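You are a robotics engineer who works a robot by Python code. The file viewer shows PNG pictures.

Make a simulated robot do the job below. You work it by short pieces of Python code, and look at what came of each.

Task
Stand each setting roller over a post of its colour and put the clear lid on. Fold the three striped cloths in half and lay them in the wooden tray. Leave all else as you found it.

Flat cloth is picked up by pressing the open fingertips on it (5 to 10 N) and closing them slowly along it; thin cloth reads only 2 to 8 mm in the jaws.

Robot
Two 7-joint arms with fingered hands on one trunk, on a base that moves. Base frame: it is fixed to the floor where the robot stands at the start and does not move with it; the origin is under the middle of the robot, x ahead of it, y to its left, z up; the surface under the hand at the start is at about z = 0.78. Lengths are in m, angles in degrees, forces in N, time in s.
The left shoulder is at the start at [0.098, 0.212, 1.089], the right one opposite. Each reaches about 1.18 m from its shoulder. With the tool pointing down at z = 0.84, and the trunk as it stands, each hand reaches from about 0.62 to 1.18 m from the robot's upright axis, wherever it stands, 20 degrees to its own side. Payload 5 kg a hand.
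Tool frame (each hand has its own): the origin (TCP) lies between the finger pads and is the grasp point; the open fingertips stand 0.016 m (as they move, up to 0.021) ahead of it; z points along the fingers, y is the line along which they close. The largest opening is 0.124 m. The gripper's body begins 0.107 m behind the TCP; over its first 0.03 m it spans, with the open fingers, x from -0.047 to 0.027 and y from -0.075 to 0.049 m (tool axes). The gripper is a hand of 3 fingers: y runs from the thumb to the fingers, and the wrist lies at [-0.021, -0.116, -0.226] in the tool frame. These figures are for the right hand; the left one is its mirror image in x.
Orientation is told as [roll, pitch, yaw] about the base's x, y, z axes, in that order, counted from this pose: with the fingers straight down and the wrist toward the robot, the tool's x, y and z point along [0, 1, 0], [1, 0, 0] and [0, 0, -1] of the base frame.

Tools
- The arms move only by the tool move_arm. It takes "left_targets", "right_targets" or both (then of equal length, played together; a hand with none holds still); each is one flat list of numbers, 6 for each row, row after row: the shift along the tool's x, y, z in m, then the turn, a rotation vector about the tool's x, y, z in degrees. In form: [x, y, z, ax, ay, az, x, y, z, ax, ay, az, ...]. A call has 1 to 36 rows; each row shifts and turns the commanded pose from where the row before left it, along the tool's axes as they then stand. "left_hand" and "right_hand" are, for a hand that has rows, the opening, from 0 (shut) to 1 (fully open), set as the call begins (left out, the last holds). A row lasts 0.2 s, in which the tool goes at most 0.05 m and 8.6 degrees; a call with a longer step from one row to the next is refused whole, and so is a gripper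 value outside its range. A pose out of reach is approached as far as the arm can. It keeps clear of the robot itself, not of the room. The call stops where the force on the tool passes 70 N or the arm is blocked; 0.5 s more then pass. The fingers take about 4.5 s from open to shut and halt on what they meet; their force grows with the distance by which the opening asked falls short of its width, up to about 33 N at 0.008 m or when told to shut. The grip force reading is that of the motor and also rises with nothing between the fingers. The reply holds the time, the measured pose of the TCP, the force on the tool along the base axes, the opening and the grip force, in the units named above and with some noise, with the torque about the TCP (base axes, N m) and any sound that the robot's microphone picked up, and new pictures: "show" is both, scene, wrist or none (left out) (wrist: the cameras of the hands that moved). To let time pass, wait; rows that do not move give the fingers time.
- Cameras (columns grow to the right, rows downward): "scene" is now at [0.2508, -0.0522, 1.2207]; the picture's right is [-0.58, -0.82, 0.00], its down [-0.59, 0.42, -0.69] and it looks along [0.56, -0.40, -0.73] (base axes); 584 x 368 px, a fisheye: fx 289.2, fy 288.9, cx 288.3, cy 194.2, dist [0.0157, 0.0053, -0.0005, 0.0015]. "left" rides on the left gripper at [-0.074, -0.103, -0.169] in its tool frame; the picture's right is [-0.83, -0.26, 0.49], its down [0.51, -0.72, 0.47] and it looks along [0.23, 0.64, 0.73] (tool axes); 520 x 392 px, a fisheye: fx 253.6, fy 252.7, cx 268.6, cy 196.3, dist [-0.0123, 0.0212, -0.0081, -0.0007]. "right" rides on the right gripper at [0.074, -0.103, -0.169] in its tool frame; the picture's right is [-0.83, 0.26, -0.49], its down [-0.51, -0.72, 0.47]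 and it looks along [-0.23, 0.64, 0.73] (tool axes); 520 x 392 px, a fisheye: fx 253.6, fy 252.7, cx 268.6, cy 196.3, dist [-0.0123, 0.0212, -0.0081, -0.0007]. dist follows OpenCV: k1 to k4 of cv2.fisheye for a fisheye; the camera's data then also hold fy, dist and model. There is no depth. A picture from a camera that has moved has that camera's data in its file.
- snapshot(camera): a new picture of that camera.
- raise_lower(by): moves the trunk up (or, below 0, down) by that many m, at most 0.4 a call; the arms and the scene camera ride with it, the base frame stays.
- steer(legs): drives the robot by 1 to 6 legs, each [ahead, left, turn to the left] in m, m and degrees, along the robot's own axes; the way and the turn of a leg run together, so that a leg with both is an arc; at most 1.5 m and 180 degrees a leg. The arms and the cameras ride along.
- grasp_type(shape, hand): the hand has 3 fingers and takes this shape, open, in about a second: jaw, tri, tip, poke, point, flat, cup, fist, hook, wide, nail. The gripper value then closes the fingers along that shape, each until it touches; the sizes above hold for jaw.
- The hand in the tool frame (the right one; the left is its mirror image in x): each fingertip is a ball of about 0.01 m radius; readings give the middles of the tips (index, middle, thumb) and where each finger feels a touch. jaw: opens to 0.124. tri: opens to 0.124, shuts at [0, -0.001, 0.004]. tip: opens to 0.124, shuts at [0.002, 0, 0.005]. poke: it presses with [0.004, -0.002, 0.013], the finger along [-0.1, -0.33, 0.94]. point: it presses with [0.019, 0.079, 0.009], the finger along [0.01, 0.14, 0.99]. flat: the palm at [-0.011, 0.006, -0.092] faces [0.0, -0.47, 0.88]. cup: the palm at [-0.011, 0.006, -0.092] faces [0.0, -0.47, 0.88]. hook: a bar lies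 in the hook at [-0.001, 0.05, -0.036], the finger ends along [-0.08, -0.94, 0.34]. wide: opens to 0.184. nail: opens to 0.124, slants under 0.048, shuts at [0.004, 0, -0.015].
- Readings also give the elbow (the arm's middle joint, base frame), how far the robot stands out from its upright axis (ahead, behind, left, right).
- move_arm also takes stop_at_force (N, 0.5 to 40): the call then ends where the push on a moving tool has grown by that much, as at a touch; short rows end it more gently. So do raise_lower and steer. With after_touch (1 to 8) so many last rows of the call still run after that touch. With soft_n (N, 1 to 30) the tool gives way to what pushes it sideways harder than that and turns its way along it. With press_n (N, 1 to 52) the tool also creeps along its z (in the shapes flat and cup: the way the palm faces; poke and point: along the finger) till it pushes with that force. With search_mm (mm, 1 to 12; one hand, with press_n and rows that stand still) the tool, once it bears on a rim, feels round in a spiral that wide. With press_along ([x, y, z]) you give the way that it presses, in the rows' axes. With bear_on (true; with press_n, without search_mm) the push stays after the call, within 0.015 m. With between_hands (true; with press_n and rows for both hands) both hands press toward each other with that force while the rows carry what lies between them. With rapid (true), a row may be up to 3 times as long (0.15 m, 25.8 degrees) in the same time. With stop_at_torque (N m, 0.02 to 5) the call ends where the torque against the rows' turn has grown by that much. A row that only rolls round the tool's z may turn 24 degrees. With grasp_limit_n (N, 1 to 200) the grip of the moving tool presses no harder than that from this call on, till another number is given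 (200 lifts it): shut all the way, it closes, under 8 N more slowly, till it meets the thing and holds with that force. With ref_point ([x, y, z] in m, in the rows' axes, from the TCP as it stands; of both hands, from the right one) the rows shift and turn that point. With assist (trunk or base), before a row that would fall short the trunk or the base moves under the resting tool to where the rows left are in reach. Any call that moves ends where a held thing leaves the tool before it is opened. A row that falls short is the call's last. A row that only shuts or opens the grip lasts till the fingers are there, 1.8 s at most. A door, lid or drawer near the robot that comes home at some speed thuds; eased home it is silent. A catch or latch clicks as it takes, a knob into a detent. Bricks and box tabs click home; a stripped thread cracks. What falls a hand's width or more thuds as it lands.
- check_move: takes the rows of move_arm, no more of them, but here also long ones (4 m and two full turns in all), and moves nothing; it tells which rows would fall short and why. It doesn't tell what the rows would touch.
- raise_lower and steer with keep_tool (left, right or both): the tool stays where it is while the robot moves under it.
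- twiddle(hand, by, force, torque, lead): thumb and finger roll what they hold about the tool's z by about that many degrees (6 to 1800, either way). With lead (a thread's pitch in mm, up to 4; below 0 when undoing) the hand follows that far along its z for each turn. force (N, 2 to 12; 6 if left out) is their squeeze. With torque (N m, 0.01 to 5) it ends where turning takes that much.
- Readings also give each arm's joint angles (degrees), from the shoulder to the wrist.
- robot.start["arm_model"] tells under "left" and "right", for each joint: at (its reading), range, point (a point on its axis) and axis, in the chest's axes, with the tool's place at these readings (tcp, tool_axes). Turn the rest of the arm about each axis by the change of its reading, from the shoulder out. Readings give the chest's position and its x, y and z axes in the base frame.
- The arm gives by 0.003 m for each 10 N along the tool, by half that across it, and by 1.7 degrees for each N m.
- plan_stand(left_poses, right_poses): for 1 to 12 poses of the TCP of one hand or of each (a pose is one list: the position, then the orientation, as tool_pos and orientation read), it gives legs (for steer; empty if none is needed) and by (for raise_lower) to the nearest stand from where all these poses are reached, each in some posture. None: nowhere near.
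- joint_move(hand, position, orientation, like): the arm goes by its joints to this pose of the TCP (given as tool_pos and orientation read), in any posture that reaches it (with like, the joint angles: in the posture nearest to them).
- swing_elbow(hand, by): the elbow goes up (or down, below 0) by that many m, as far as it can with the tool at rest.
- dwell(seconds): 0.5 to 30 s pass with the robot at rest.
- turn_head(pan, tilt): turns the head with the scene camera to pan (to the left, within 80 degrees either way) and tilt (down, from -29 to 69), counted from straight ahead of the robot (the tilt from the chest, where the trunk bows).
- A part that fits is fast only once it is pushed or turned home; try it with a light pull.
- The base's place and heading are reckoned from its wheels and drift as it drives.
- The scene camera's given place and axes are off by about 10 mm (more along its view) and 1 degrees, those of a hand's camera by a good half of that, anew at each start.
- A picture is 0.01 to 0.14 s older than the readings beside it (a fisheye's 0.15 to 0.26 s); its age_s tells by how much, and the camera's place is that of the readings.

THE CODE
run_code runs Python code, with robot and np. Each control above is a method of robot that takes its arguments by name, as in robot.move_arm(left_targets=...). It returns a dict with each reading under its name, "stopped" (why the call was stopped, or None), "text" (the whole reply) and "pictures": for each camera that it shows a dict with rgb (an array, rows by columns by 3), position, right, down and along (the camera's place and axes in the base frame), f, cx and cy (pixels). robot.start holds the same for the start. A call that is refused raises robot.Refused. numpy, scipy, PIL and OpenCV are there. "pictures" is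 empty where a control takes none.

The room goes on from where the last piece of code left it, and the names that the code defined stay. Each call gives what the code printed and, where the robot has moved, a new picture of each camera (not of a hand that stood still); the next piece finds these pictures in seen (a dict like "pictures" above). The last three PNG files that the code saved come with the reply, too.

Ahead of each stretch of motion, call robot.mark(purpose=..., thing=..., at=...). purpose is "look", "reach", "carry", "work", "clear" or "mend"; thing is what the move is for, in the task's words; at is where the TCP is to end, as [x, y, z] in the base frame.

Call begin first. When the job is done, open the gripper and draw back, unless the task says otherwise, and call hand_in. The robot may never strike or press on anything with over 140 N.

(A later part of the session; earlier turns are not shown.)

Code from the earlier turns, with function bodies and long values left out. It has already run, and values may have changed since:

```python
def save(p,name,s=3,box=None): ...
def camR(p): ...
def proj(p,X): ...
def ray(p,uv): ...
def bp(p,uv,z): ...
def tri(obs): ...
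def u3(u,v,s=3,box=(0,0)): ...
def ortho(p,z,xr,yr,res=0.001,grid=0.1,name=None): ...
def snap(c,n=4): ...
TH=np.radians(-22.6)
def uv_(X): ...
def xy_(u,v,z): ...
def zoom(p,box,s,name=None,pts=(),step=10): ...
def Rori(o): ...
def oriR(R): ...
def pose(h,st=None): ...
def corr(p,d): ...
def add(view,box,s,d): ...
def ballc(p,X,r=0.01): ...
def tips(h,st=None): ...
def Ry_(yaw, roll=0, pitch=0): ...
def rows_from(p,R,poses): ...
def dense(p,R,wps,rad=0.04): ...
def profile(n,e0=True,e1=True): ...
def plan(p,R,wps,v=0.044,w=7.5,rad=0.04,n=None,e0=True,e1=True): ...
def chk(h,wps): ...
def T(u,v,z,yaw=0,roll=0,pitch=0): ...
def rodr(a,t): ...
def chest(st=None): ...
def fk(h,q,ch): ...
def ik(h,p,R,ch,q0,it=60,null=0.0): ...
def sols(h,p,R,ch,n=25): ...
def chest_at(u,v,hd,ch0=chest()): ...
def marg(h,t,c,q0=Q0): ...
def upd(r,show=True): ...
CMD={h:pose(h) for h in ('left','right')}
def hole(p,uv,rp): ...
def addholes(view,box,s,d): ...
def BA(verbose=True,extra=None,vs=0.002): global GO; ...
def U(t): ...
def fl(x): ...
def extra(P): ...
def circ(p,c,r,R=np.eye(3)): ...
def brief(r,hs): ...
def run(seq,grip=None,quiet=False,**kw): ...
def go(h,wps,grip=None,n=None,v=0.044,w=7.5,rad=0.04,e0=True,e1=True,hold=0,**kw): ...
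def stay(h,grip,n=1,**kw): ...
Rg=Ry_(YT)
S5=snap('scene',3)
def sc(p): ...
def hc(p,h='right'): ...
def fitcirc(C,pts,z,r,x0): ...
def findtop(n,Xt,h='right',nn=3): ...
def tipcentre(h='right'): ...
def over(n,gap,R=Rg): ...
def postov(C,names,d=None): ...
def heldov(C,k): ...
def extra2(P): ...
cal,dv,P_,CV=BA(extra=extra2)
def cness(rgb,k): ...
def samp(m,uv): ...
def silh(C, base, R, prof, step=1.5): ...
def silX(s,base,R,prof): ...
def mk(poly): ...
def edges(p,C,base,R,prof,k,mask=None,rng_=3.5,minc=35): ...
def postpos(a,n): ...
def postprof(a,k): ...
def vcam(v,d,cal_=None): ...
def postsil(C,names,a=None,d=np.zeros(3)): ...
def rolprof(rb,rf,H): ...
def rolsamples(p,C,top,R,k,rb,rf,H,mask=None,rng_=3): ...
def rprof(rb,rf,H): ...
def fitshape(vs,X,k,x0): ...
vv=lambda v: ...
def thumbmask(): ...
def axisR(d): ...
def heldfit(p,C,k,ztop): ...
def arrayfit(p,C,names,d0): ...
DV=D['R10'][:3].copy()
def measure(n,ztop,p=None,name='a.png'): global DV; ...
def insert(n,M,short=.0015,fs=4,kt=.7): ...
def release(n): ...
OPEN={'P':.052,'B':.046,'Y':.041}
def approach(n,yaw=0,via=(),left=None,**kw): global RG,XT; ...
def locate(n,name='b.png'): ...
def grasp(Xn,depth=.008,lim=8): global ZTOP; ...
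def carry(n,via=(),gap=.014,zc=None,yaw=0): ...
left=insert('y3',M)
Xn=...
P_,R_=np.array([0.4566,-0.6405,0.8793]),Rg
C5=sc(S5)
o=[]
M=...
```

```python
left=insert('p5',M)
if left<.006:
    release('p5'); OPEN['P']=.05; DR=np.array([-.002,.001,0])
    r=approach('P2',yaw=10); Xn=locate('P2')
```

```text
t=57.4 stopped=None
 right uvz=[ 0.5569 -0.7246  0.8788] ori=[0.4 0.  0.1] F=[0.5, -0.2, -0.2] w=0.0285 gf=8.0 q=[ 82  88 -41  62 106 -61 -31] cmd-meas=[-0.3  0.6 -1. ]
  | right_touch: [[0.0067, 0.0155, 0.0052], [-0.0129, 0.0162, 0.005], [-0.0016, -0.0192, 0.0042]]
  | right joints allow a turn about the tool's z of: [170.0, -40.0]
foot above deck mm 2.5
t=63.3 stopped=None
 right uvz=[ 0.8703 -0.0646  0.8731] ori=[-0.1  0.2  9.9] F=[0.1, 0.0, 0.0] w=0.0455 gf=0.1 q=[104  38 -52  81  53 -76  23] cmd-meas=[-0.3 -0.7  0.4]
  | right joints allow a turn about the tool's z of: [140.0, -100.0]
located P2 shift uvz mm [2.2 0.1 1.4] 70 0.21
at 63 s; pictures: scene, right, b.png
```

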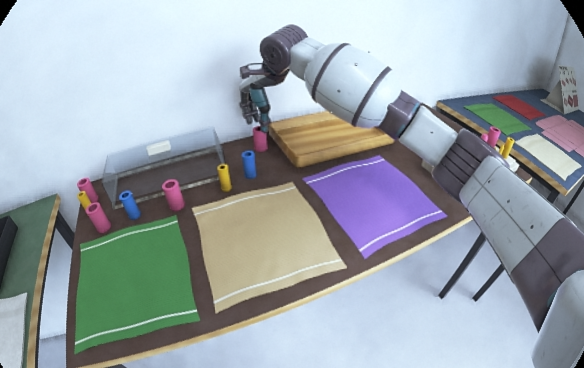

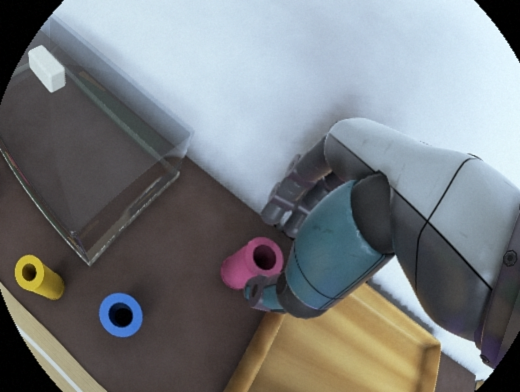

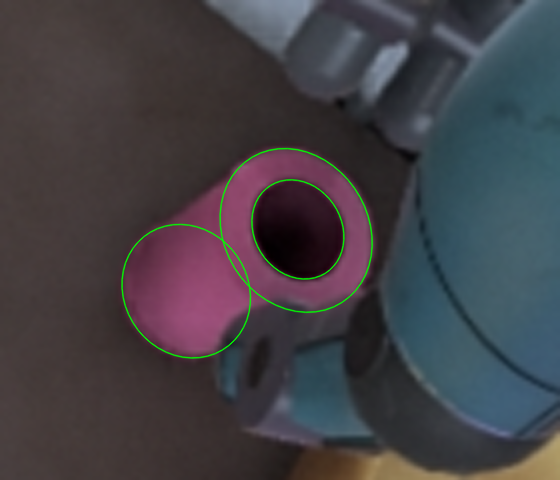

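```python
def cycle(post,nxt=None,yaw=0,cvia=(),avia=(),short=.001):
    global M,Xn,DV
    if not grasp(Xn): print('NO GRIP'); return False
    carry(post,via=cvia); M=measure(post,ZTOP-.0007)
    if not M['ok'] or np.linalg.norm(M['err'][:2])>.005: print('CHECK'); return False
    DV=M['d'].copy()
    left=insert(post,M,short=short)
    if left>.006: print('NOT DOWN'); return False
    release(post)
    if nxt: approach(nxt,yaw=yaw,via=avia); Xn=locate(nxt)
    return True
DV=M['d'].copy()
cycle('p4','B2',yaw=15)
```

```text
t=66.0 stopped=None
 right uvz=[ 0.8722 -0.0658  0.8398] ori=[-0.1  0.2  9.9] F=[0.2, -0.1, 0.3] w=0.0285 gf=7.9 q=[102  38 -52  81  53 -73  23] cmd-meas=[ 0.1 -0.4  1.1]
  | left_mean force: [0.08, -0.04, 0.06]
  | right_mean force: [0.16, -0.13, 0.36]
  | right_touch: [[0.0064, 0.016, 0.0048], [-0.0106, 0.0169, 0.0053], [-0.0009, -0.0177, 0.0036]]
  | right joints allow a turn about the tool's z of: [140.0, -100.0]
t=70.9 stopped=None
 right uvz=[ 0.5564 -0.6671  0.945 ] ori=[-0.2  0.3  0.1] F=[0.0, -0.4, 0.3] w=0.0280 gf=8.0 q=[ 80  93 -36  73 102 -63 -21] cmd-meas=[-0.1 -1.1 -0.4]
  | right_touch: [[0.0064, 0.0158, 0.0043], [-0.0111, 0.0165, 0.0048], [-0.0004, -0.0177, 0.0038]]
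  | right joints allow a turn about the tool's z of: [110.0, -70.0]
held top [-3.9  0.8] foot [-3.7 -0.1] z -11.1 n 51 0.21 | array d(uv) [-0.   0.7 -0.6] 389 0.31 | post-foot uvz mm [  0.6   1.4 -16.4]
t=74.3 stopped=None
 right uvz=[ 0.5567 -0.6653  0.8761] ori=[ 0.1 -0.3  0.1] F=[0.3, -0.1, -0.1] w=0.0278 gf=8.4 q=[ 80  94 -46  75 107 -53 -23] cmd-meas=[-0.7 -1.2  0.2]
  | right_touch: [[0.0058, 0.0161, 0.0051], [-0.0114, 0.0178, 0.0049], [0.0005, -0.0178, 0.0041]]
  | right joints allow a turn about the tool's z of: [120.0, -80.0]
foot above deck mm 0.8
t=80.0 stopped=None
 right uvz=[0.7609 0.0023 0.8738] ori=[ 0.1  0.4 15. ] F=[0.3, -0.1, 0.1] w=0.0450 gf=0.0 q=[ 99  42 -52 102  54 -81  32] cmd-meas=[-0.6 -0.9 -0.2]
  | right joints allow a turn about the tool's z of: [160.0, -190.0]
located B2 shift uvz mm [ 1.9  0.3 -0.3] 64 0.16
at 80 s; pictures: scene, right, a.png, b.png
```

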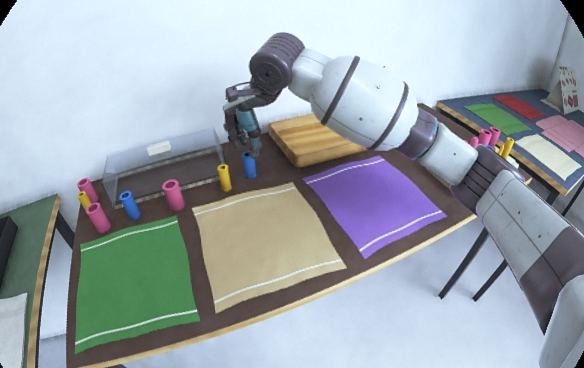

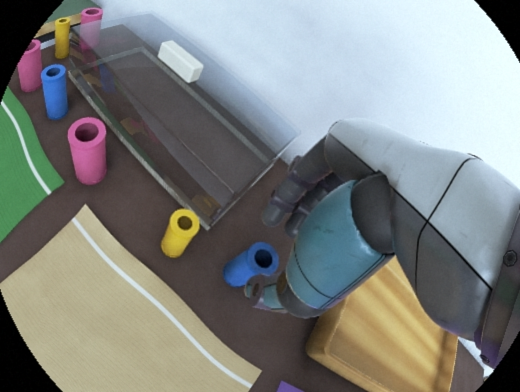

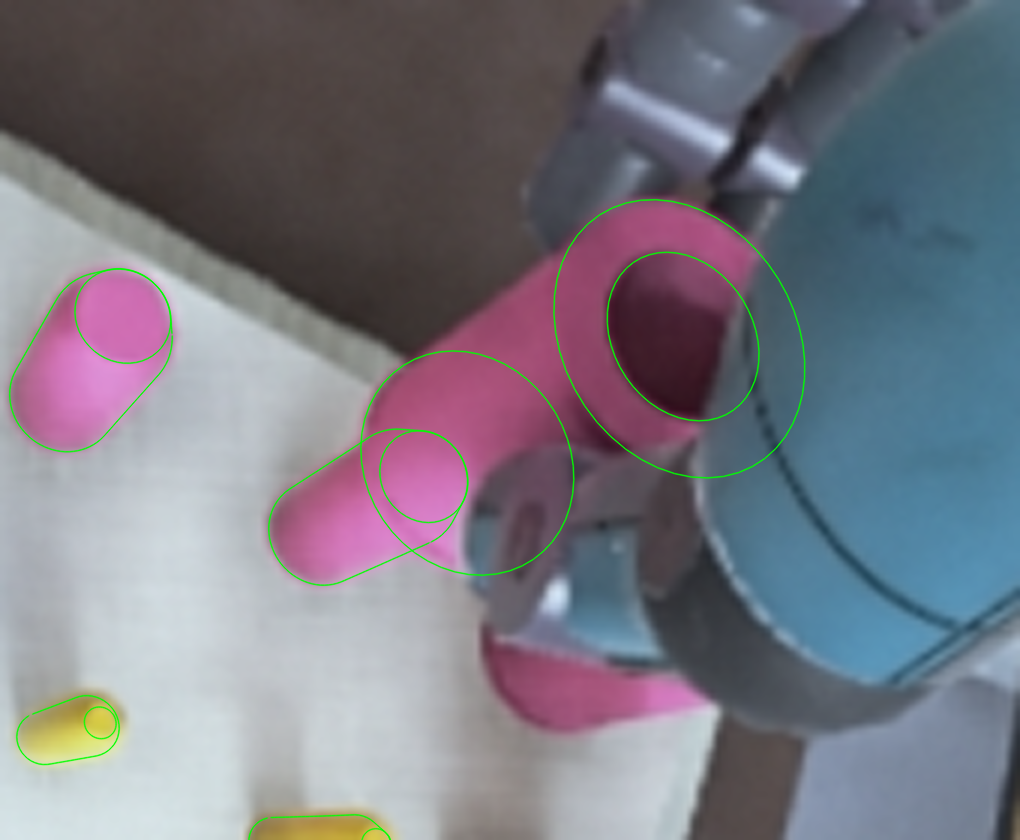

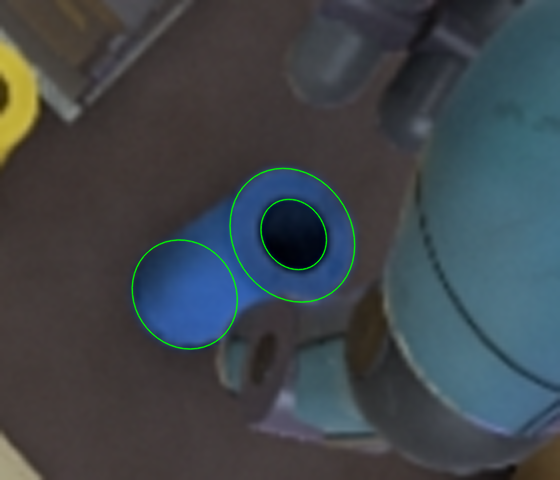

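```python
R12=snap('right',5); C12=hc(R12); C12['position']=C12['position']+np.array([*xy_(-.004,.001,0)[:2],0])
CL0=CV['L0']; CL3=CV['L3']; CR0=CV['R0']; CS0=CV['S0']
bl=lambda a,b:u3(a,b,5,(220,150))
pts={'botFL':[(CL0,bl(560,673)),(CS0,u3(397,712,8,(70,100))),(CR0,u3(318,268,7,(30,0)))],
'botFR':[(CL0,bl(1457,546)),(CL3,u3(1243,733)),(C12,np.array([208,229.]))],
'botBR':[(CR0,u3(1006,634,7,(30,0))),(CL3,u3(1128,547))],
'topBR':[(CL0,bl(1400,42)),(CL3,u3(1108,478)),(CR0,u3(1058,430,7,(30,0))),(CS0,u3(1306,76,8,(70,100)))],
'topBL':[(CL0,bl(503,220)),(CR0,u3(668,43,7,(30,0))),(CS0,u3(410,245,8,(70,100)))],
'topFR':[(CL3,u3(1240,672)),(CR0,u3(640,525,7,(30,0)))],
'hTBL':[(CL0,bl(898,272)),(CL3,u3(838,706))],'hTBR':[(CL0,bl(1103,240)),(CL3,u3(944,655))]}
for n,o in pts.items():
    X,e=tri(o); print(n,uv_(X).round(4),e)
def boxlines(C,c,yaw,hx,hy,z0,z1):
    Q=rodr([0,0,1],TH+yaw); o=[]; cs=[(-1,-1),(-1,1),(1,1),(1,-1)]
    pt=lambda s,z:xy_(c[0],c[1],z)+Q@[s[0]*hx,s[1]*hy,0]
    ln=lambda a,b:proj(C,a+(b-a)*np.linspace(0,1,20)[:,None])
    for i in range(4):
        a,b=cs[i],cs[(i+1)%4]; o+=[ln(pt(a,z0),pt(b,z0)),ln(pt(a,z1),pt(b,z1)),ln(pt(a,z0),pt(a,z1))]
    return o
zoom(R12,(40,0,320,250),5,'a.png');
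```

```text
botFL [0.7803 0.3651 0.7841] [array([0.1, 0.2]), array([-0.3, -0.3]), array([-0. ,  0.3])]
botFR [0.7725 0.0543 0.792 ] [array([-0. ,  0.2]), array([ 0. , -0.6]), array([-0.6,  0.1])]
botBR [0.9181 0.0493 0.784 ] [array([ 0.5, -0.2]), array([0.2, 0.6])]
topBR [0.9122 0.0515 0.8665] [array([-0.2, -0.2]), array([0. , 0.8]), array([ 0.4, -0.6]), array([0.5, 0.2])]
topBL [0.9159 0.3586 0.8655] [array([ 0.3, -0.4]), array([ 0. , -0.3]), array([-0. ,  0.4])]
topFR [0.7777 0.0538 0.8621] [array([0.2, 0.7]), array([ 0.5, -0.2])]
hTBL [0.8588 0.2359 0.8881] [array([-0.,  0.]), array([-0., -0.])]
hTBR [0.8582 0.1758 0.8833] [array([-0. ,  0.3]), array([-0.1, -0.3])]
at 80 s; pictures: a.png
```

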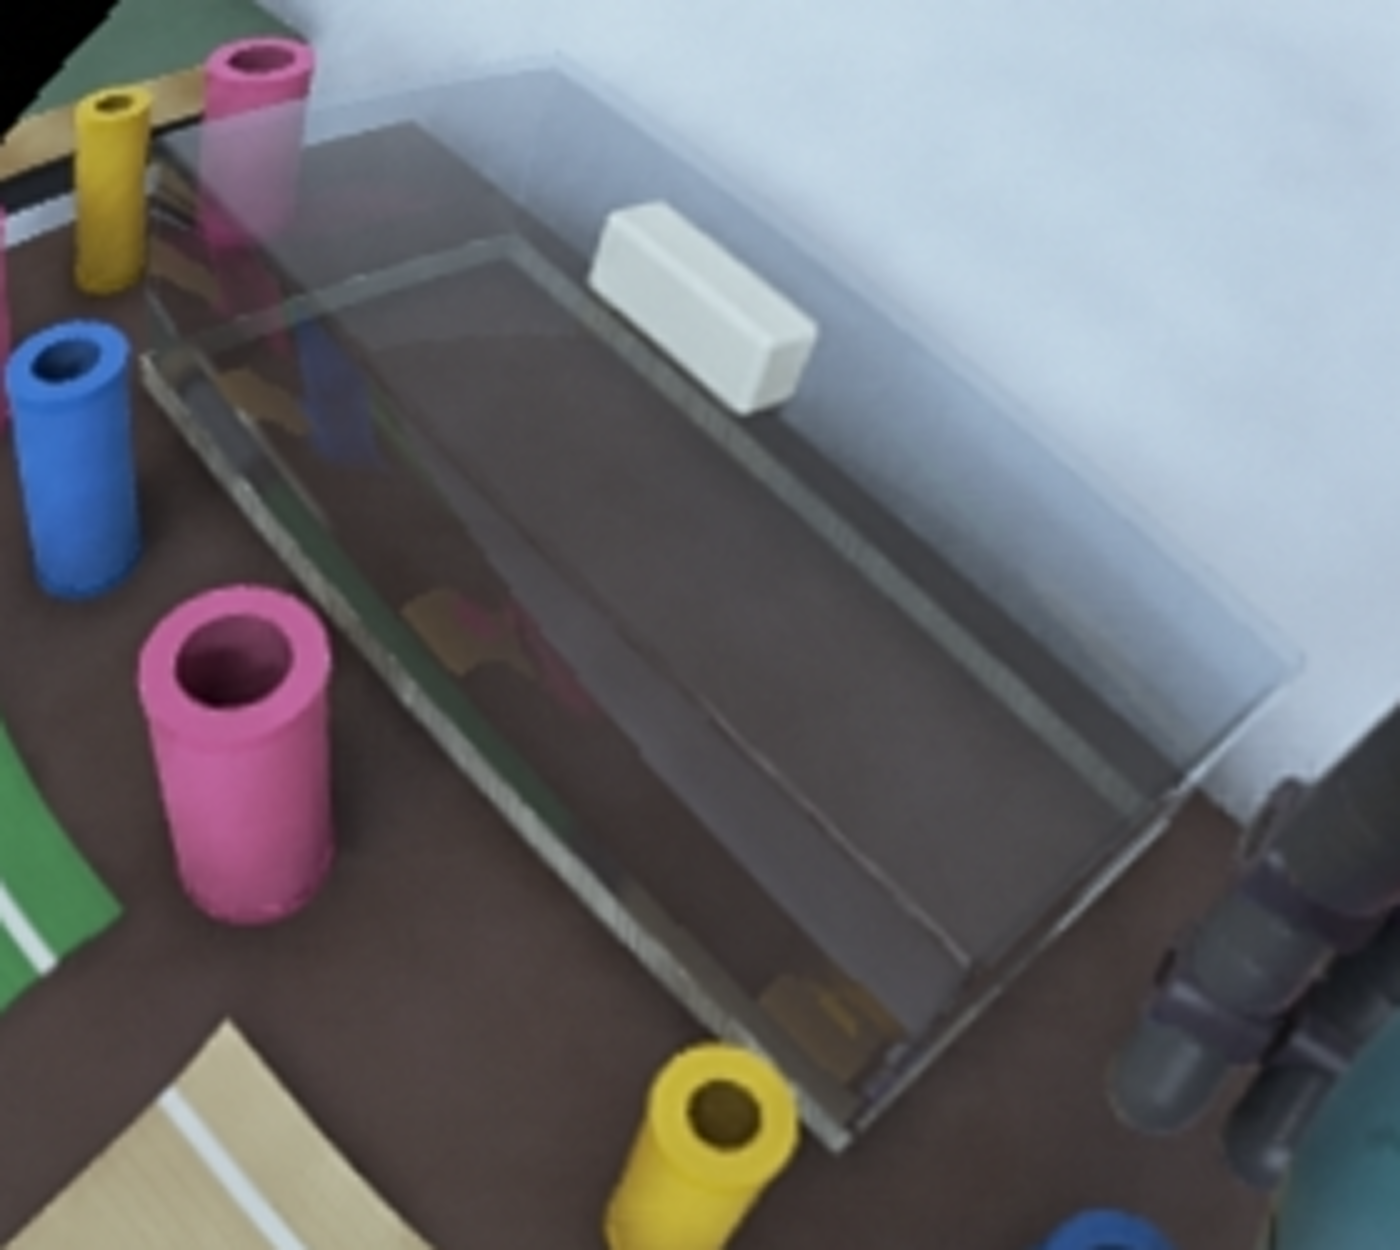

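```python
ps=plan(*CMD['right'],[T(.733,.069,.88,78),T(.733,.069,.84,78),T(.733,.069,.93,78),T(.723,.195,.93,70),T(.723,.195,.84,70),T(.733,.303,.84,78),T(.724,.387,.84,45),T(.848,.432,.84,50),T(.794,.429,.84,45)],rad=0,v=.06,w=12)
r=robot.check_move(right_targets=rows_from(*CMD['right'],ps)); print(len(ps),r['text'])
DR=np.r_[xy_(-.003,0,0)]
if 'fall short' not in r['text']: cycle('b2','Y2',yaw=78)
```

```text
21 every row is in reach
right fingertips at the last pose, as now bent (base frame): [[0.925, 0.111, 0.835], [0.935, 0.089, 0.835], [0.867, 0.079, 0.836]]
t=83.1 stopped=None
 right uvz=[0.7625 0.0017 0.8392] ori=[ 0.1  0.4 15. ] F=[0.2, -0.1, 0.3] w=0.0225 gf=6.0 q=[ 97  43 -53 101  52 -78  32] cmd-meas=[-0.6 -1.1  0.1]
  | left_mean force: [-0.02, -0.04, -0.03]
  | right_mean force: [0.22, -0.03, 0.36]
  | right_touch: [[0.004, 0.0115, 0.0053], [-0.0123, 0.0115, 0.0051], [-0.0035, -0.0171, 0.0049]]
  | right joints allow a turn about the tool's z of: [160.0, -190.0]
t=87.6 stopped=None
 right uvz=[ 0.4952 -0.536   0.9466] ori=[-0.2  0.4  0. ] F=[0.4, 0.0, -0.1] w=0.0243 gf=5.4 q=[ 87 108 -52 101 103 -51  -3] cmd-meas=[-0.1 -0.5 -0.9]
  | right_touch: [[0.0038, 0.0119, 0.0054], [-0.0122, 0.0124, 0.0047], [-0.0026, -0.0165, 0.0031]]
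  | right joints allow a turn about the tool's z of: [90.0, -100.0]
held top [-4.4 -0.5] foot [-4.9 -1.1] z -11.1 n 43 0.23 | array d(uv) [ 0.  -0.4 -0. ] 205 0.24 | post-foot uvz mm [ -0.1   1.6 -18.5]
t=91.1 stopped=None
 right uvz=[ 0.4951 -0.5345  0.8765] ori=[ 0.5 -0.4  0.1] F=[0.4, -0.3, 0.2] w=0.0243 gf=5.3 q=[ 85 107 -59 102 102 -42  -4] cmd-meas=[-0.8 -0.6 -0.7]
  | right_touch: [[0.004, 0.0132, 0.0055], [-0.0116, 0.0123, 0.0048], [-0.0027, -0.0163, 0.0029]]
  | right joints allow a turn about the tool's z of: [110.0, -110.0]
foot above deck mm 1.7
t=96.6 stopped=None
 right uvz=[0.7341 0.0694 0.8735] ori=[ 0.4  0.  78. ] F=[0.5, 0.0, 0.3] w=0.0403 gf=0.2 q=[104  37 -54  88  92 -80 -34] cmd-meas=[-0.9 -0.8 -0.1]
  | right joints allow a turn about the tool's z of: [200.0, -140.0]
located Y2 shift uvz mm [0.3 3.3 0.9] 59 0.21
at 97 s; pictures: scene, right, a.png, b.png
```

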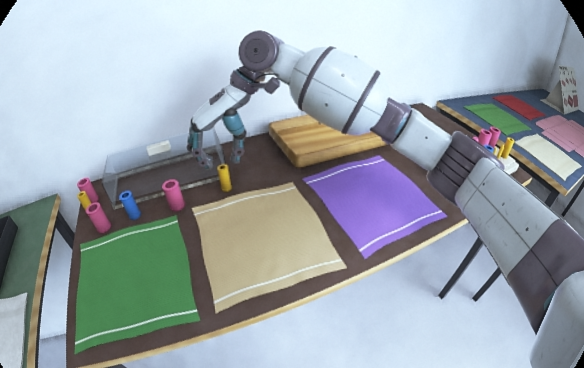

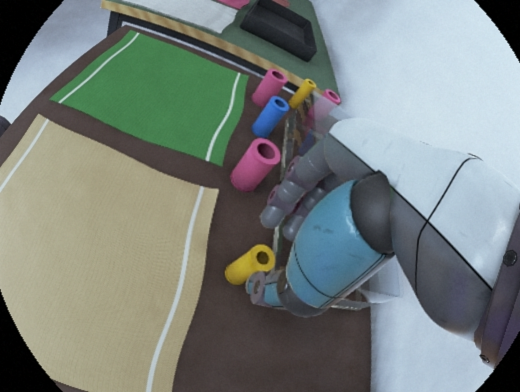

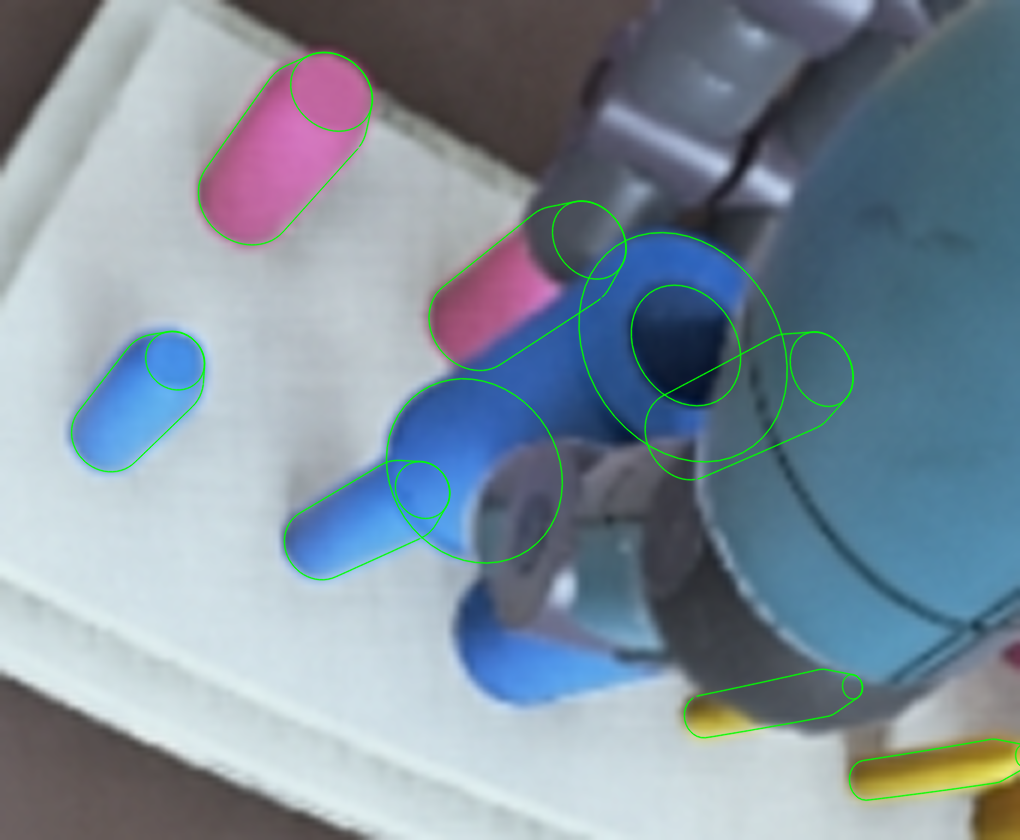

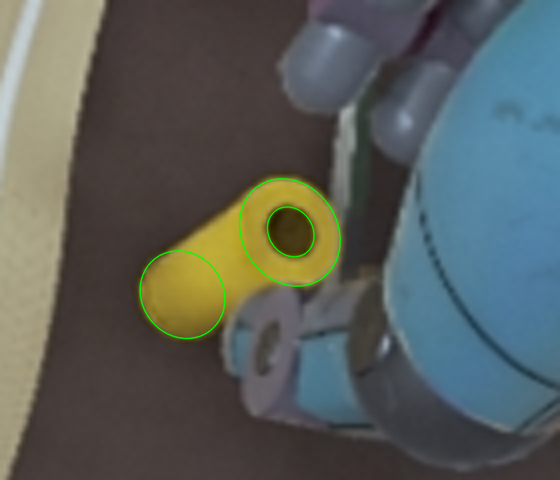

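```python
DR=xy_(-.003,-.002,0); OPEN['P']=.054
cycle('y2','P3',yaw=70)
```

```text
t=99.7 stopped=None
 right uvz=[0.7337 0.0711 0.8399] ori=[ 0.4  0.  77.9] F=[0.2, -0.2, 0.4] w=0.0152 gf=5.3 q=[101  37 -54  88  90 -78 -35] cmd-meas=[-0.7 -0.4  0.4]
  | left_mean force: [-0.05, -0.12, -0.08]
  | right_mean force: [0.22, -0.13, 0.47]
  | right_touch: [[0.0037, 0.0112, 0.0043], [-0.0105, 0.0092, 0.0051], [-0.0021, -0.0117, 0.0042]]
  | right joints allow a turn about the tool's z of: [200.0, -140.0]
t=105.2 stopped=None
 right uvz=[ 0.4957 -0.6797  0.9455] ori=[0.1 0.4 0.1] F=[0.4, -0.1, 0.1] w=0.0140 gf=5.5 q=[ 86 101 -50  78 112 -58 -25] cmd-meas=[-0.1  0.2 -0.7]
  | right_touch: [[0.0033, 0.0103, 0.0058], [-0.0107, 0.0089, 0.0051], [-0.0003, -0.0122, 0.0043]]
  | right joints allow a turn about the tool's z of: [110.0, -70.0]
held top [-4.1 -0.6] foot [-2.9 -0.5] z -10.3 n 41 0.2 | array d(uv) [ 0.4  0.8 -0.5] 312 0.28 | post-foot uvz mm [ -0.7  -1.4 -16.1]
t=108.6 stopped=None
 right uvz=[ 0.4954 -0.6798  0.8778] ori=[-0.5  0.1  0.1] F=[0.3, -0.2, 0.2] w=0.0140 gf=6.1 q=[ 84 102 -57  79 115 -49 -27] cmd-meas=[-0.9 -0.1 -0.8]
  | right_touch: [[0.0034, 0.0096, 0.005], [-0.0107, 0.0091, 0.0052], [-0.0011, -0.0125, 0.0042]]
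  | right joints allow a turn about the tool's z of: [120.0, -80.0]
foot above deck mm 1.8
t=115.5 stopped=None
 right uvz=[0.7238 0.1985 0.8737] ori=[ 0.5 -0.1 70. ] F=[0.2, -0.1, 0.3] w=0.0512 gf=0.0 q=[105  28 -57  91  80 -76 -15] cmd-meas=[-0.7 -0.8 -0.4]
  | right joints allow a turn about the tool's z of: [190.0, -150.0]
located P3 shift uvz mm [0.7 1.3 0.6] 76 0.28
at 116 s; pictures: scene, right, a.png, b.png
```

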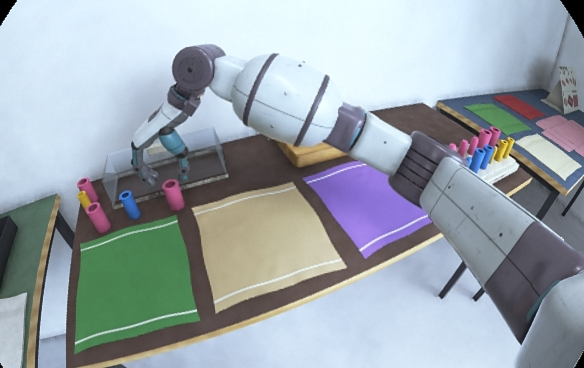

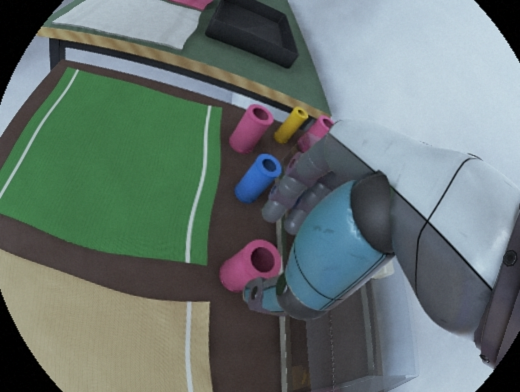

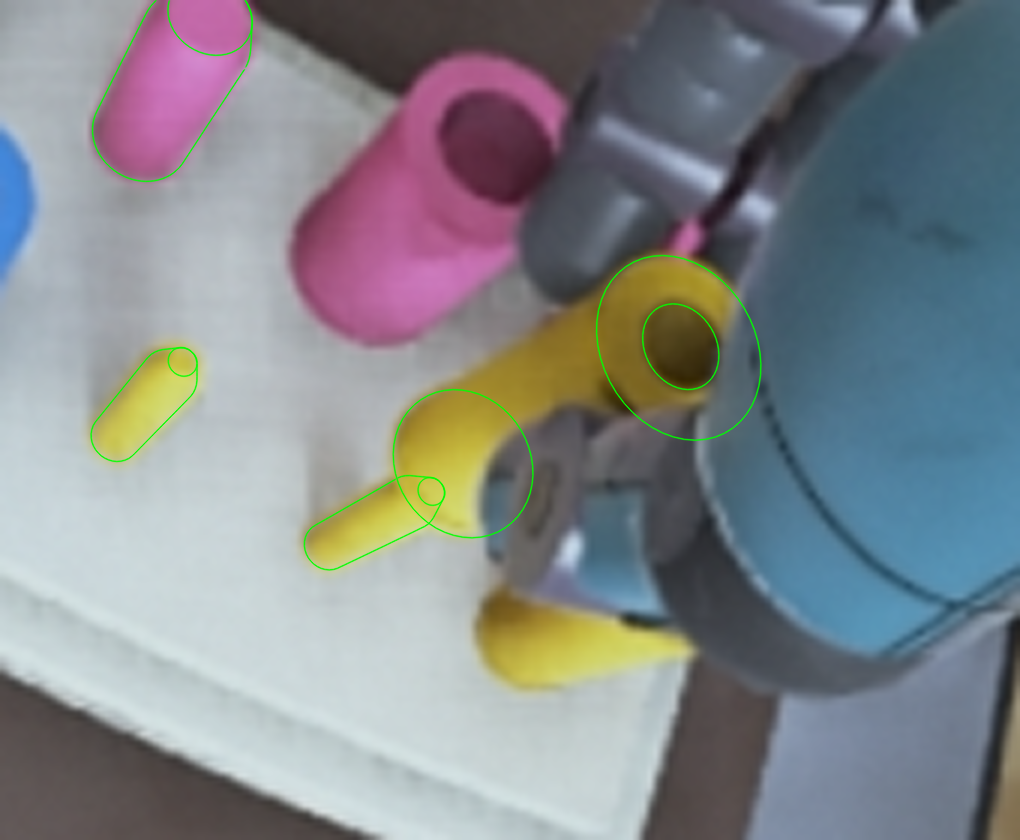

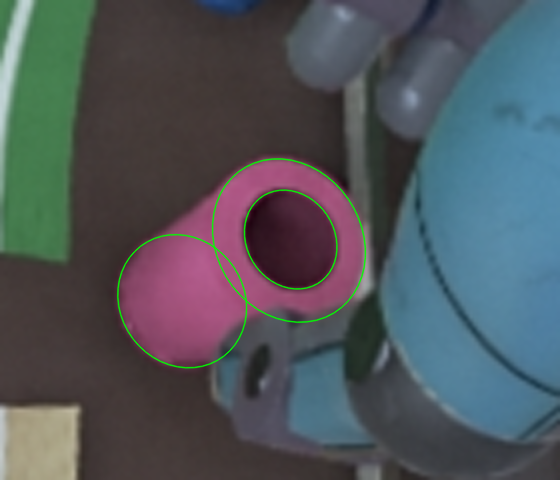

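```python
DR=xy_(-.003,-.001,0)
cycle('p3','P4',yaw=35)
```

```text
t=118.4 stopped=None
 right uvz=[0.724  0.1985 0.8402] ori=[ 0.4 -0.1 69.9] F=[0.2, 0.0, 0.2] w=0.0320 gf=5.5 q=[102  28 -58  91  79 -74 -16] cmd-meas=[-0.5 -0.5 -0.3]
  | left_mean force: [-0.02, -0.11, -0.03]
  | right_mean force: [0.31, -0.04, 0.3]
  | right_touch: [[0.0057, 0.0176, 0.0049], [-0.011, 0.0189, 0.0038], [-0.0015, -0.0165, 0.0038]]
  | right joints allow a turn about the tool's z of: [180.0, -150.0]
t=124.2 stopped=None
 right uvz=[ 0.5554 -0.6074  0.9468] ori=[-0.2  0.6  0.1] F=[0.2, -0.1, 0.0] w=0.0295 gf=8.3 q=[ 88  96 -46  84 100 -61 -12] cmd-meas=[-1.1  0.3 -0.8]
  | right_touch: [[0.0059, 0.0175, 0.0037], [-0.0112, 0.0193, 0.0044], [-0.0007, -0.0166, 0.0044]]
  | right joints allow a turn about the tool's z of: [100.0, -80.0]
held top [-4.5  1.6] foot [-5.6 -0.5] z -10.7 n 50 0.29 | array d(uv) [-0.1  0.5 -0.5] 237 0.26 | post-foot uvz mm [  2.1   1.5 -17.9]
t=127.5 stopped=None
 right uvz=[ 0.5554 -0.6064  0.8774] ori=[ 0.9 -1.5  0.2] F=[-0.6, -0.3, -0.1] w=0.0295 gf=7.8 q=[ 85  98 -53  85 105 -48 -14] cmd-meas=[-0.8 -0.1 -0.7]
  | right_touch: [[0.005, 0.0175, 0.0047], [-0.0107, 0.0189, 0.0042], [-0.0004, -0.0169, 0.0048]]
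  | right joints allow a turn about the tool's z of: [120.0, -90.0]
foot above deck mm 1.7
t=134.6 stopped=None
 right uvz=[0.726  0.3931 0.8754] ori=[ 0.4  0.3 35. ] F=[0.0, -0.2, 0.1] w=0.0515 gf=0.1 q=[109   9 -66  87  50 -79  35] cmd-meas=[-0.5 -1.6 -2. ]
  | right joints allow a turn about the tool's z of: [140.0, -120.0]
located P4 shift uvz mm [1.3 2.1 1.3] 76 0.13
at 135 s; pictures: scene, right, a.png, b.png
```

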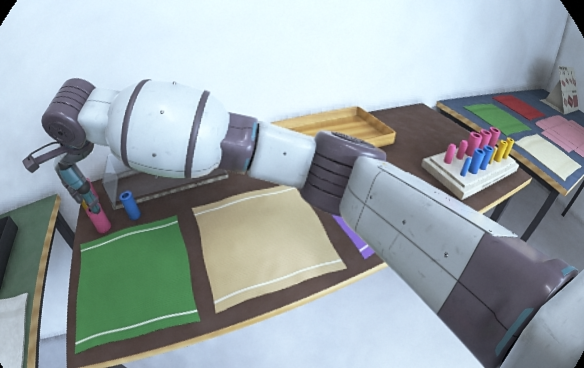

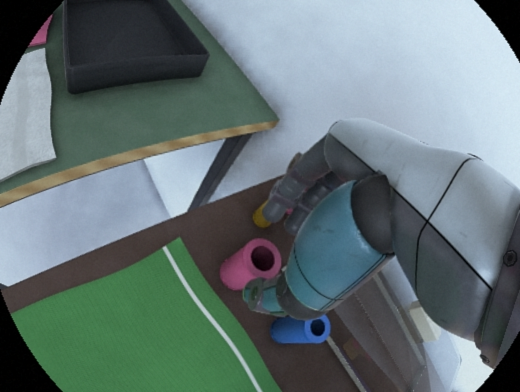

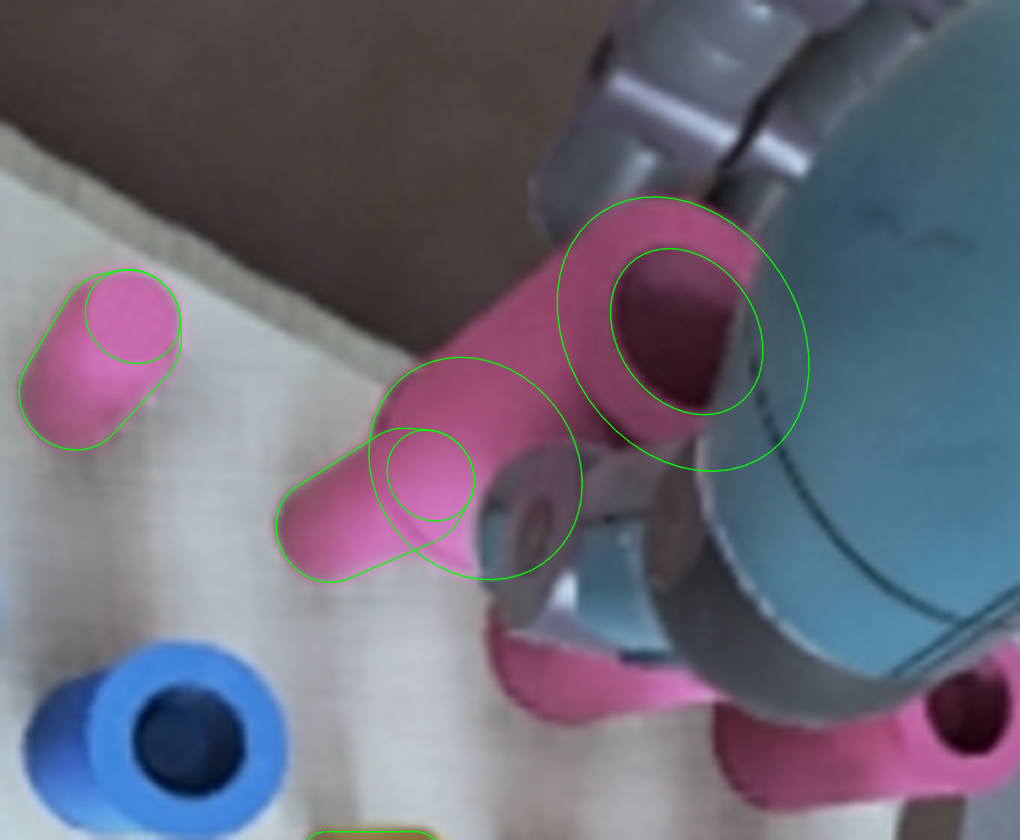

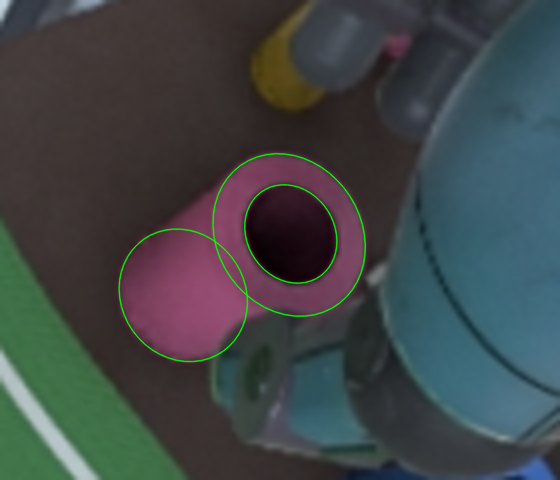

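```python
DR=xy_(-.004,-.002,-.001)
cycle('p2','P5',yaw=50,short=.004)
```

```text
t=137.6 stopped=None
 right uvz=[0.7276 0.3928 0.842 ] ori=[ 0.5  0.2 34.9] F=[0.3, -0.2, 0.3] w=0.0318 gf=7.0 q=[106   9 -66  87  48 -77  34] cmd-meas=[-0.4 -0.8 -1.2]
  | left_mean force: [0.13, -0.12, -0.08]
  | right_mean force: [0.16, -0.23, 0.32]
  | right_touch: [[0.0045, 0.0176, 0.0045], [-0.0119, 0.0178, 0.004], [0.0017, -0.0169, 0.0048]]
  | right joints allow a turn about the tool's z of: [140.0, -120.0]
t=144.0 stopped=None
 right uvz=[ 0.5554 -0.5503  0.9475] ori=[-0.1  0.5  0.2] F=[0.0, -0.2, 0.0] w=0.0315 gf=8.0 q=[ 87  98 -46  93  97 -58  -3] cmd-meas=[-1.1 -0.2 -0.5]
  | right_touch: [[0.0048, 0.0176, 0.0049], [-0.0119, 0.0186, 0.0037], [-0.0002, -0.0172, 0.0036]]
  | right joints allow a turn about the tool's z of: [90.0, -90.0]
held top [-4.3  2. ] foot [-4.6  0.9] z -9.1 n 51 0.29 | array d(uv) [-0.1 -0.1 -1.1] 177 0.3 | post-foot uvz mm [  0.3   1.6 -16.4]
t=147.2 stopped=None
 right uvz=[ 0.5548 -0.5487  0.8823] ori=[ 0.3 -0.4  0.2] F=[0.0, -0.3, -0.1] w=0.0318 gf=8.3 q=[ 84  99 -52  94  98 -48  -4] cmd-meas=[-1.1 -0.3 -0.5]
  | right_touch: [[0.0049, 0.0176, 0.0038], [-0.0118, 0.0173, 0.0039], [0.0003, -0.0169, 0.0024]]
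  | right joints allow a turn about the tool's z of: [110.0, -100.0]
foot above deck mm 4.4
t=154.5 stopped=None
 right uvz=[0.8525 0.4385 0.8763] ori=[ 0.3  0.1 50. ] F=[0.0, -0.1, 0.0] w=0.0522 gf=0.1 q=[120  -2 -75  51  76 -61   1] cmd-meas=[-1.5 -0.7 -1.9]
  | right joints allow a turn about the tool's z of: [90.0, -30.0]
located P5 shift uvz mm [0.6 3.4 1. ] 70 0.17
at 155 s; pictures: scene, right, a.png, b.png
```

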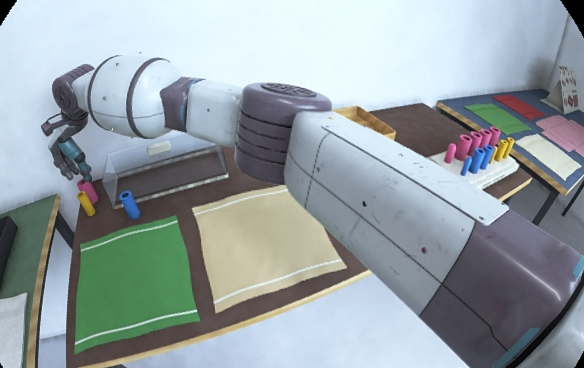

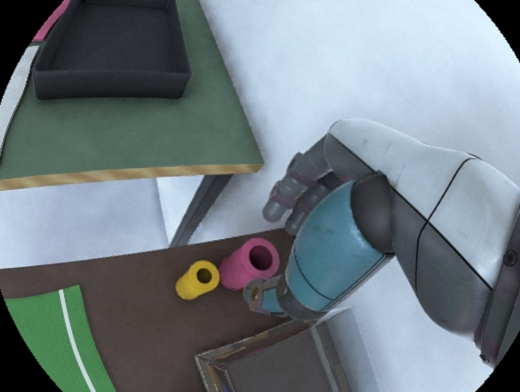

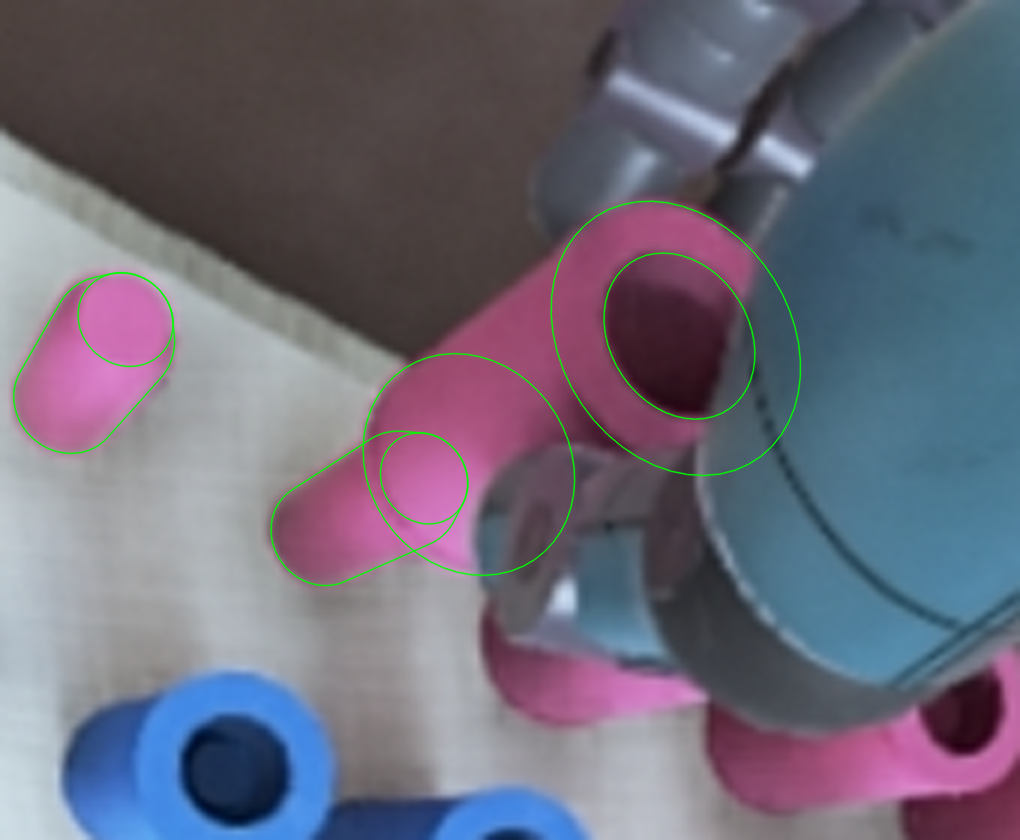

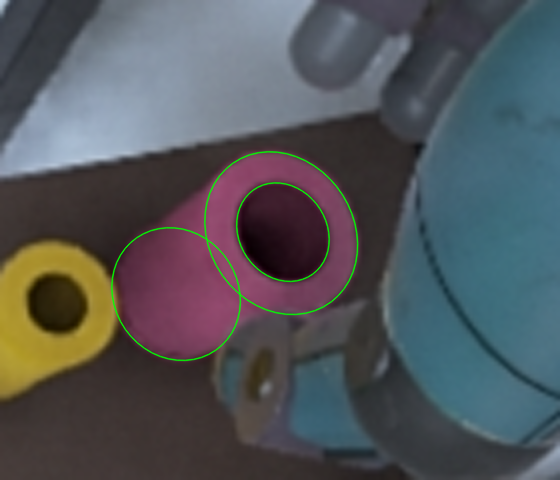

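```python
DR=xy_(-.004,-.004,-.0015)
cycle('p1','Y3',yaw=35)
```

```text
t=157.7 stopped=None
 right uvz=[0.8519 0.4407 0.843 ] ori=[ 0.4  0.1 50. ] F=[0.1, -0.4, 0.2] w=0.0295 gf=5.5 q=[122  -2 -84  51  82 -55   2] cmd-meas=[-1.5 -0.9 -1.6]
  | left_mean force: [0.07, -0.23, -0.07]
  | right_mean force: [-0.01, -0.4, 0.1]
  | right_touch: [[0.0059, 0.0157, 0.0047], [-0.0135, 0.0169, 0.005], [-0.0004, -0.0176, 0.0039]]
  | right joints allow a turn about the tool's z of: [90.0, -30.0]
t=164.0 stopped=None
 right uvz=[ 0.5567 -0.4897  0.9476] ori=[ 0.   0.3 -0.1] F=[0.0, -0.1, -0.2] w=0.0302 gf=7.9 q=[129  96 -83 101  88 -64   6] cmd-meas=[-0.4 -0.2  0.2]
  | right_touch: [[0.0065, 0.0158, 0.0051], [-0.0133, 0.0167, 0.0049], [-0.001, -0.018, 0.0032]]
  | right joints allow a turn about the tool's z of: [100.0, -110.0]
held top [-5.4  0.3] foot [-5.6  0.6] z -7.4 n 49 0.18 | array d(uv) [-0.5 -0.1 -0.6] 108 0.42 | post-foot uvz mm [ -0.8  -0.3 -15.3]
t=167.4 stopped=None
 right uvz=[ 0.5562 -0.4895  0.8803] ori=[ 0.4  0.2 -0.1] F=[-0.3, -0.4, -0.1] w=0.0302 gf=8.3 q=[124  97 -86 102  87 -55   6] cmd-meas=[-1.  -0.6 -0.3]
  | right_touch: [[0.005, 0.0164, 0.0036], [-0.0131, 0.0166, 0.0054], [-0.0015, -0.0189, 0.0035]]
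  | right joints allow a turn about the tool's z of: [110.0, -170.0]
foot above deck mm 1.2
t=174.2 stopped=None
 right uvz=[0.7983 0.4381 0.8769] ori=[ 0.3  0.  34.8] F=[0.0, -0.4, -0.2] w=0.0395 gf=0.0 q=[126   4 -89  69  69 -60  36] cmd-meas=[-1.4 -0.8 -2. ]
  | right joints allow a turn about the tool's z of: [90.0, -70.0]
located Y3 shift uvz mm [0.4 0.  0.2] 56 0.13
at 174 s; pictures: scene, right, a.png, b.png
```

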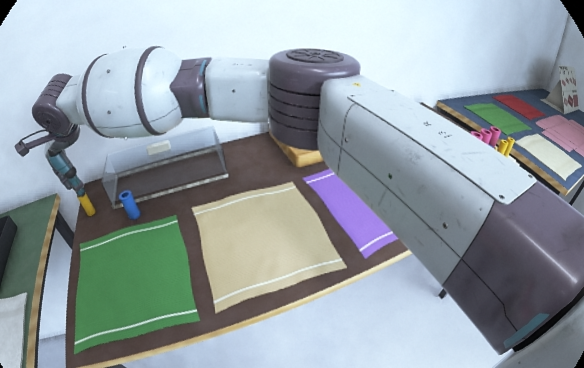

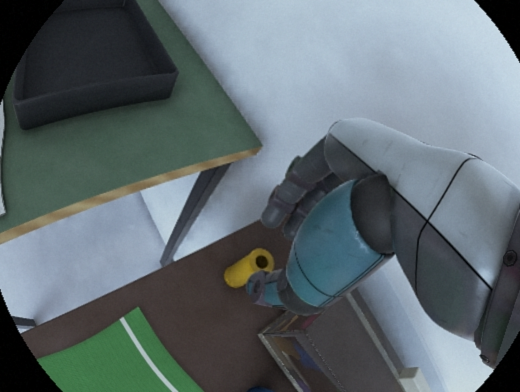

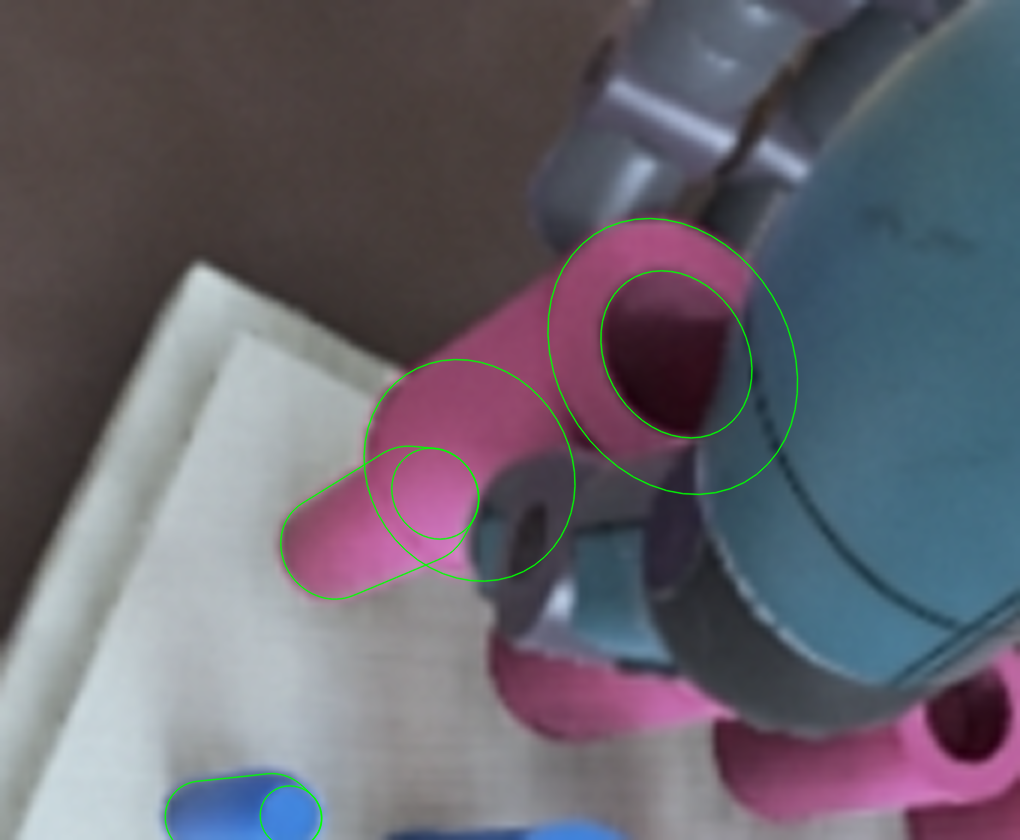

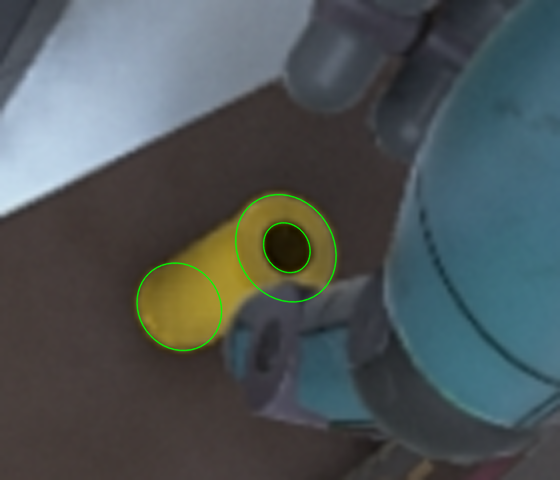

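```python
DR=xy_(-.003,-.004,-.001); DV=xy_(.0003,.0005,-.0005)
cycle('y1','B3',yaw=80,short=.002)
```

```text
t=176.9 stopped=None
 right uvz=[0.7984 0.4367 0.8429] ori=[ 0.3  0.  34.8] F=[-0.1, -0.4, 0.1] w=0.0140 gf=5.3 q=[124   4 -89  69  67 -58  36] cmd-meas=[-1.9 -0.3 -1.8]
  | left_mean force: [-0.01, -0.14, -0.07]
  | right_mean force: [-0.05, -0.47, -0.02]
  | right_touch: [[0.0031, 0.0123, 0.0049], [-0.0109, 0.0112, 0.0056], [-0.0011, -0.0098, 0.0039]]
  | right joints allow a turn about the tool's z of: [90.0, -70.0]
t=184.0 stopped=None
 right uvz=[ 0.4916 -0.6314  0.9477] ori=[-0.1  0.3 -0.3] F=[0.0, -0.4, -0.2] w=0.0125 gf=5.5 q=[131 101 -83  87  97 -66 -14] cmd-meas=[ 0.9 -1.8 -0.2]
  | right_touch: [[0.0028, 0.0114, 0.0049], [-0.0114, 0.011, 0.0052], [-0.0003, -0.0108, 0.0038]]
  | right joints allow a turn about the tool's z of: [110.0, -90.0]
held top [-4.8  1. ] foot [-3.8 -0.1] z -7.7 n 42 0.26 | array d(uv) [ 0.1  0.1 -0.1] 81 0.32 | post-foot uvz mm [  2.9  -0.3 -16.1]
t=187.3 stopped=None
 right uvz=[ 0.4942 -0.6308  0.8807] ori=[-0.6 -0.8 -0.3] F=[-0.8, -0.2, 0.0] w=0.0130 gf=5.2 q=[126 102 -88  89  99 -55 -16] cmd-meas=[ 0.3 -1.8 -0.4]
  | right_touch: [[0.0033, 0.0104, 0.0055], [-0.0111, 0.0117, 0.0048], [-0.0015, -0.0109, 0.0044]]
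  | right joints allow a turn about the tool's z of: [130.0, -150.0]
foot above deck mm 2.4
t=194.5 stopped=None
 right uvz=[0.7364 0.3089 0.8759] ori=[ 0.1  0.1 79.8] F=[0.1, -0.5, -0.1] w=0.0442 gf=0.0 q=[124  20 -86  79 102 -59 -24] cmd-meas=[-2.7 -0.3 -1.5]
  | right joints allow a turn about the tool's z of: [210.0, -100.0]
located B3 shift uvz mm [ 0.5  2.1 -1.3] 68 0.12
at 195 s; pictures: scene, right, a.png, b.png
```

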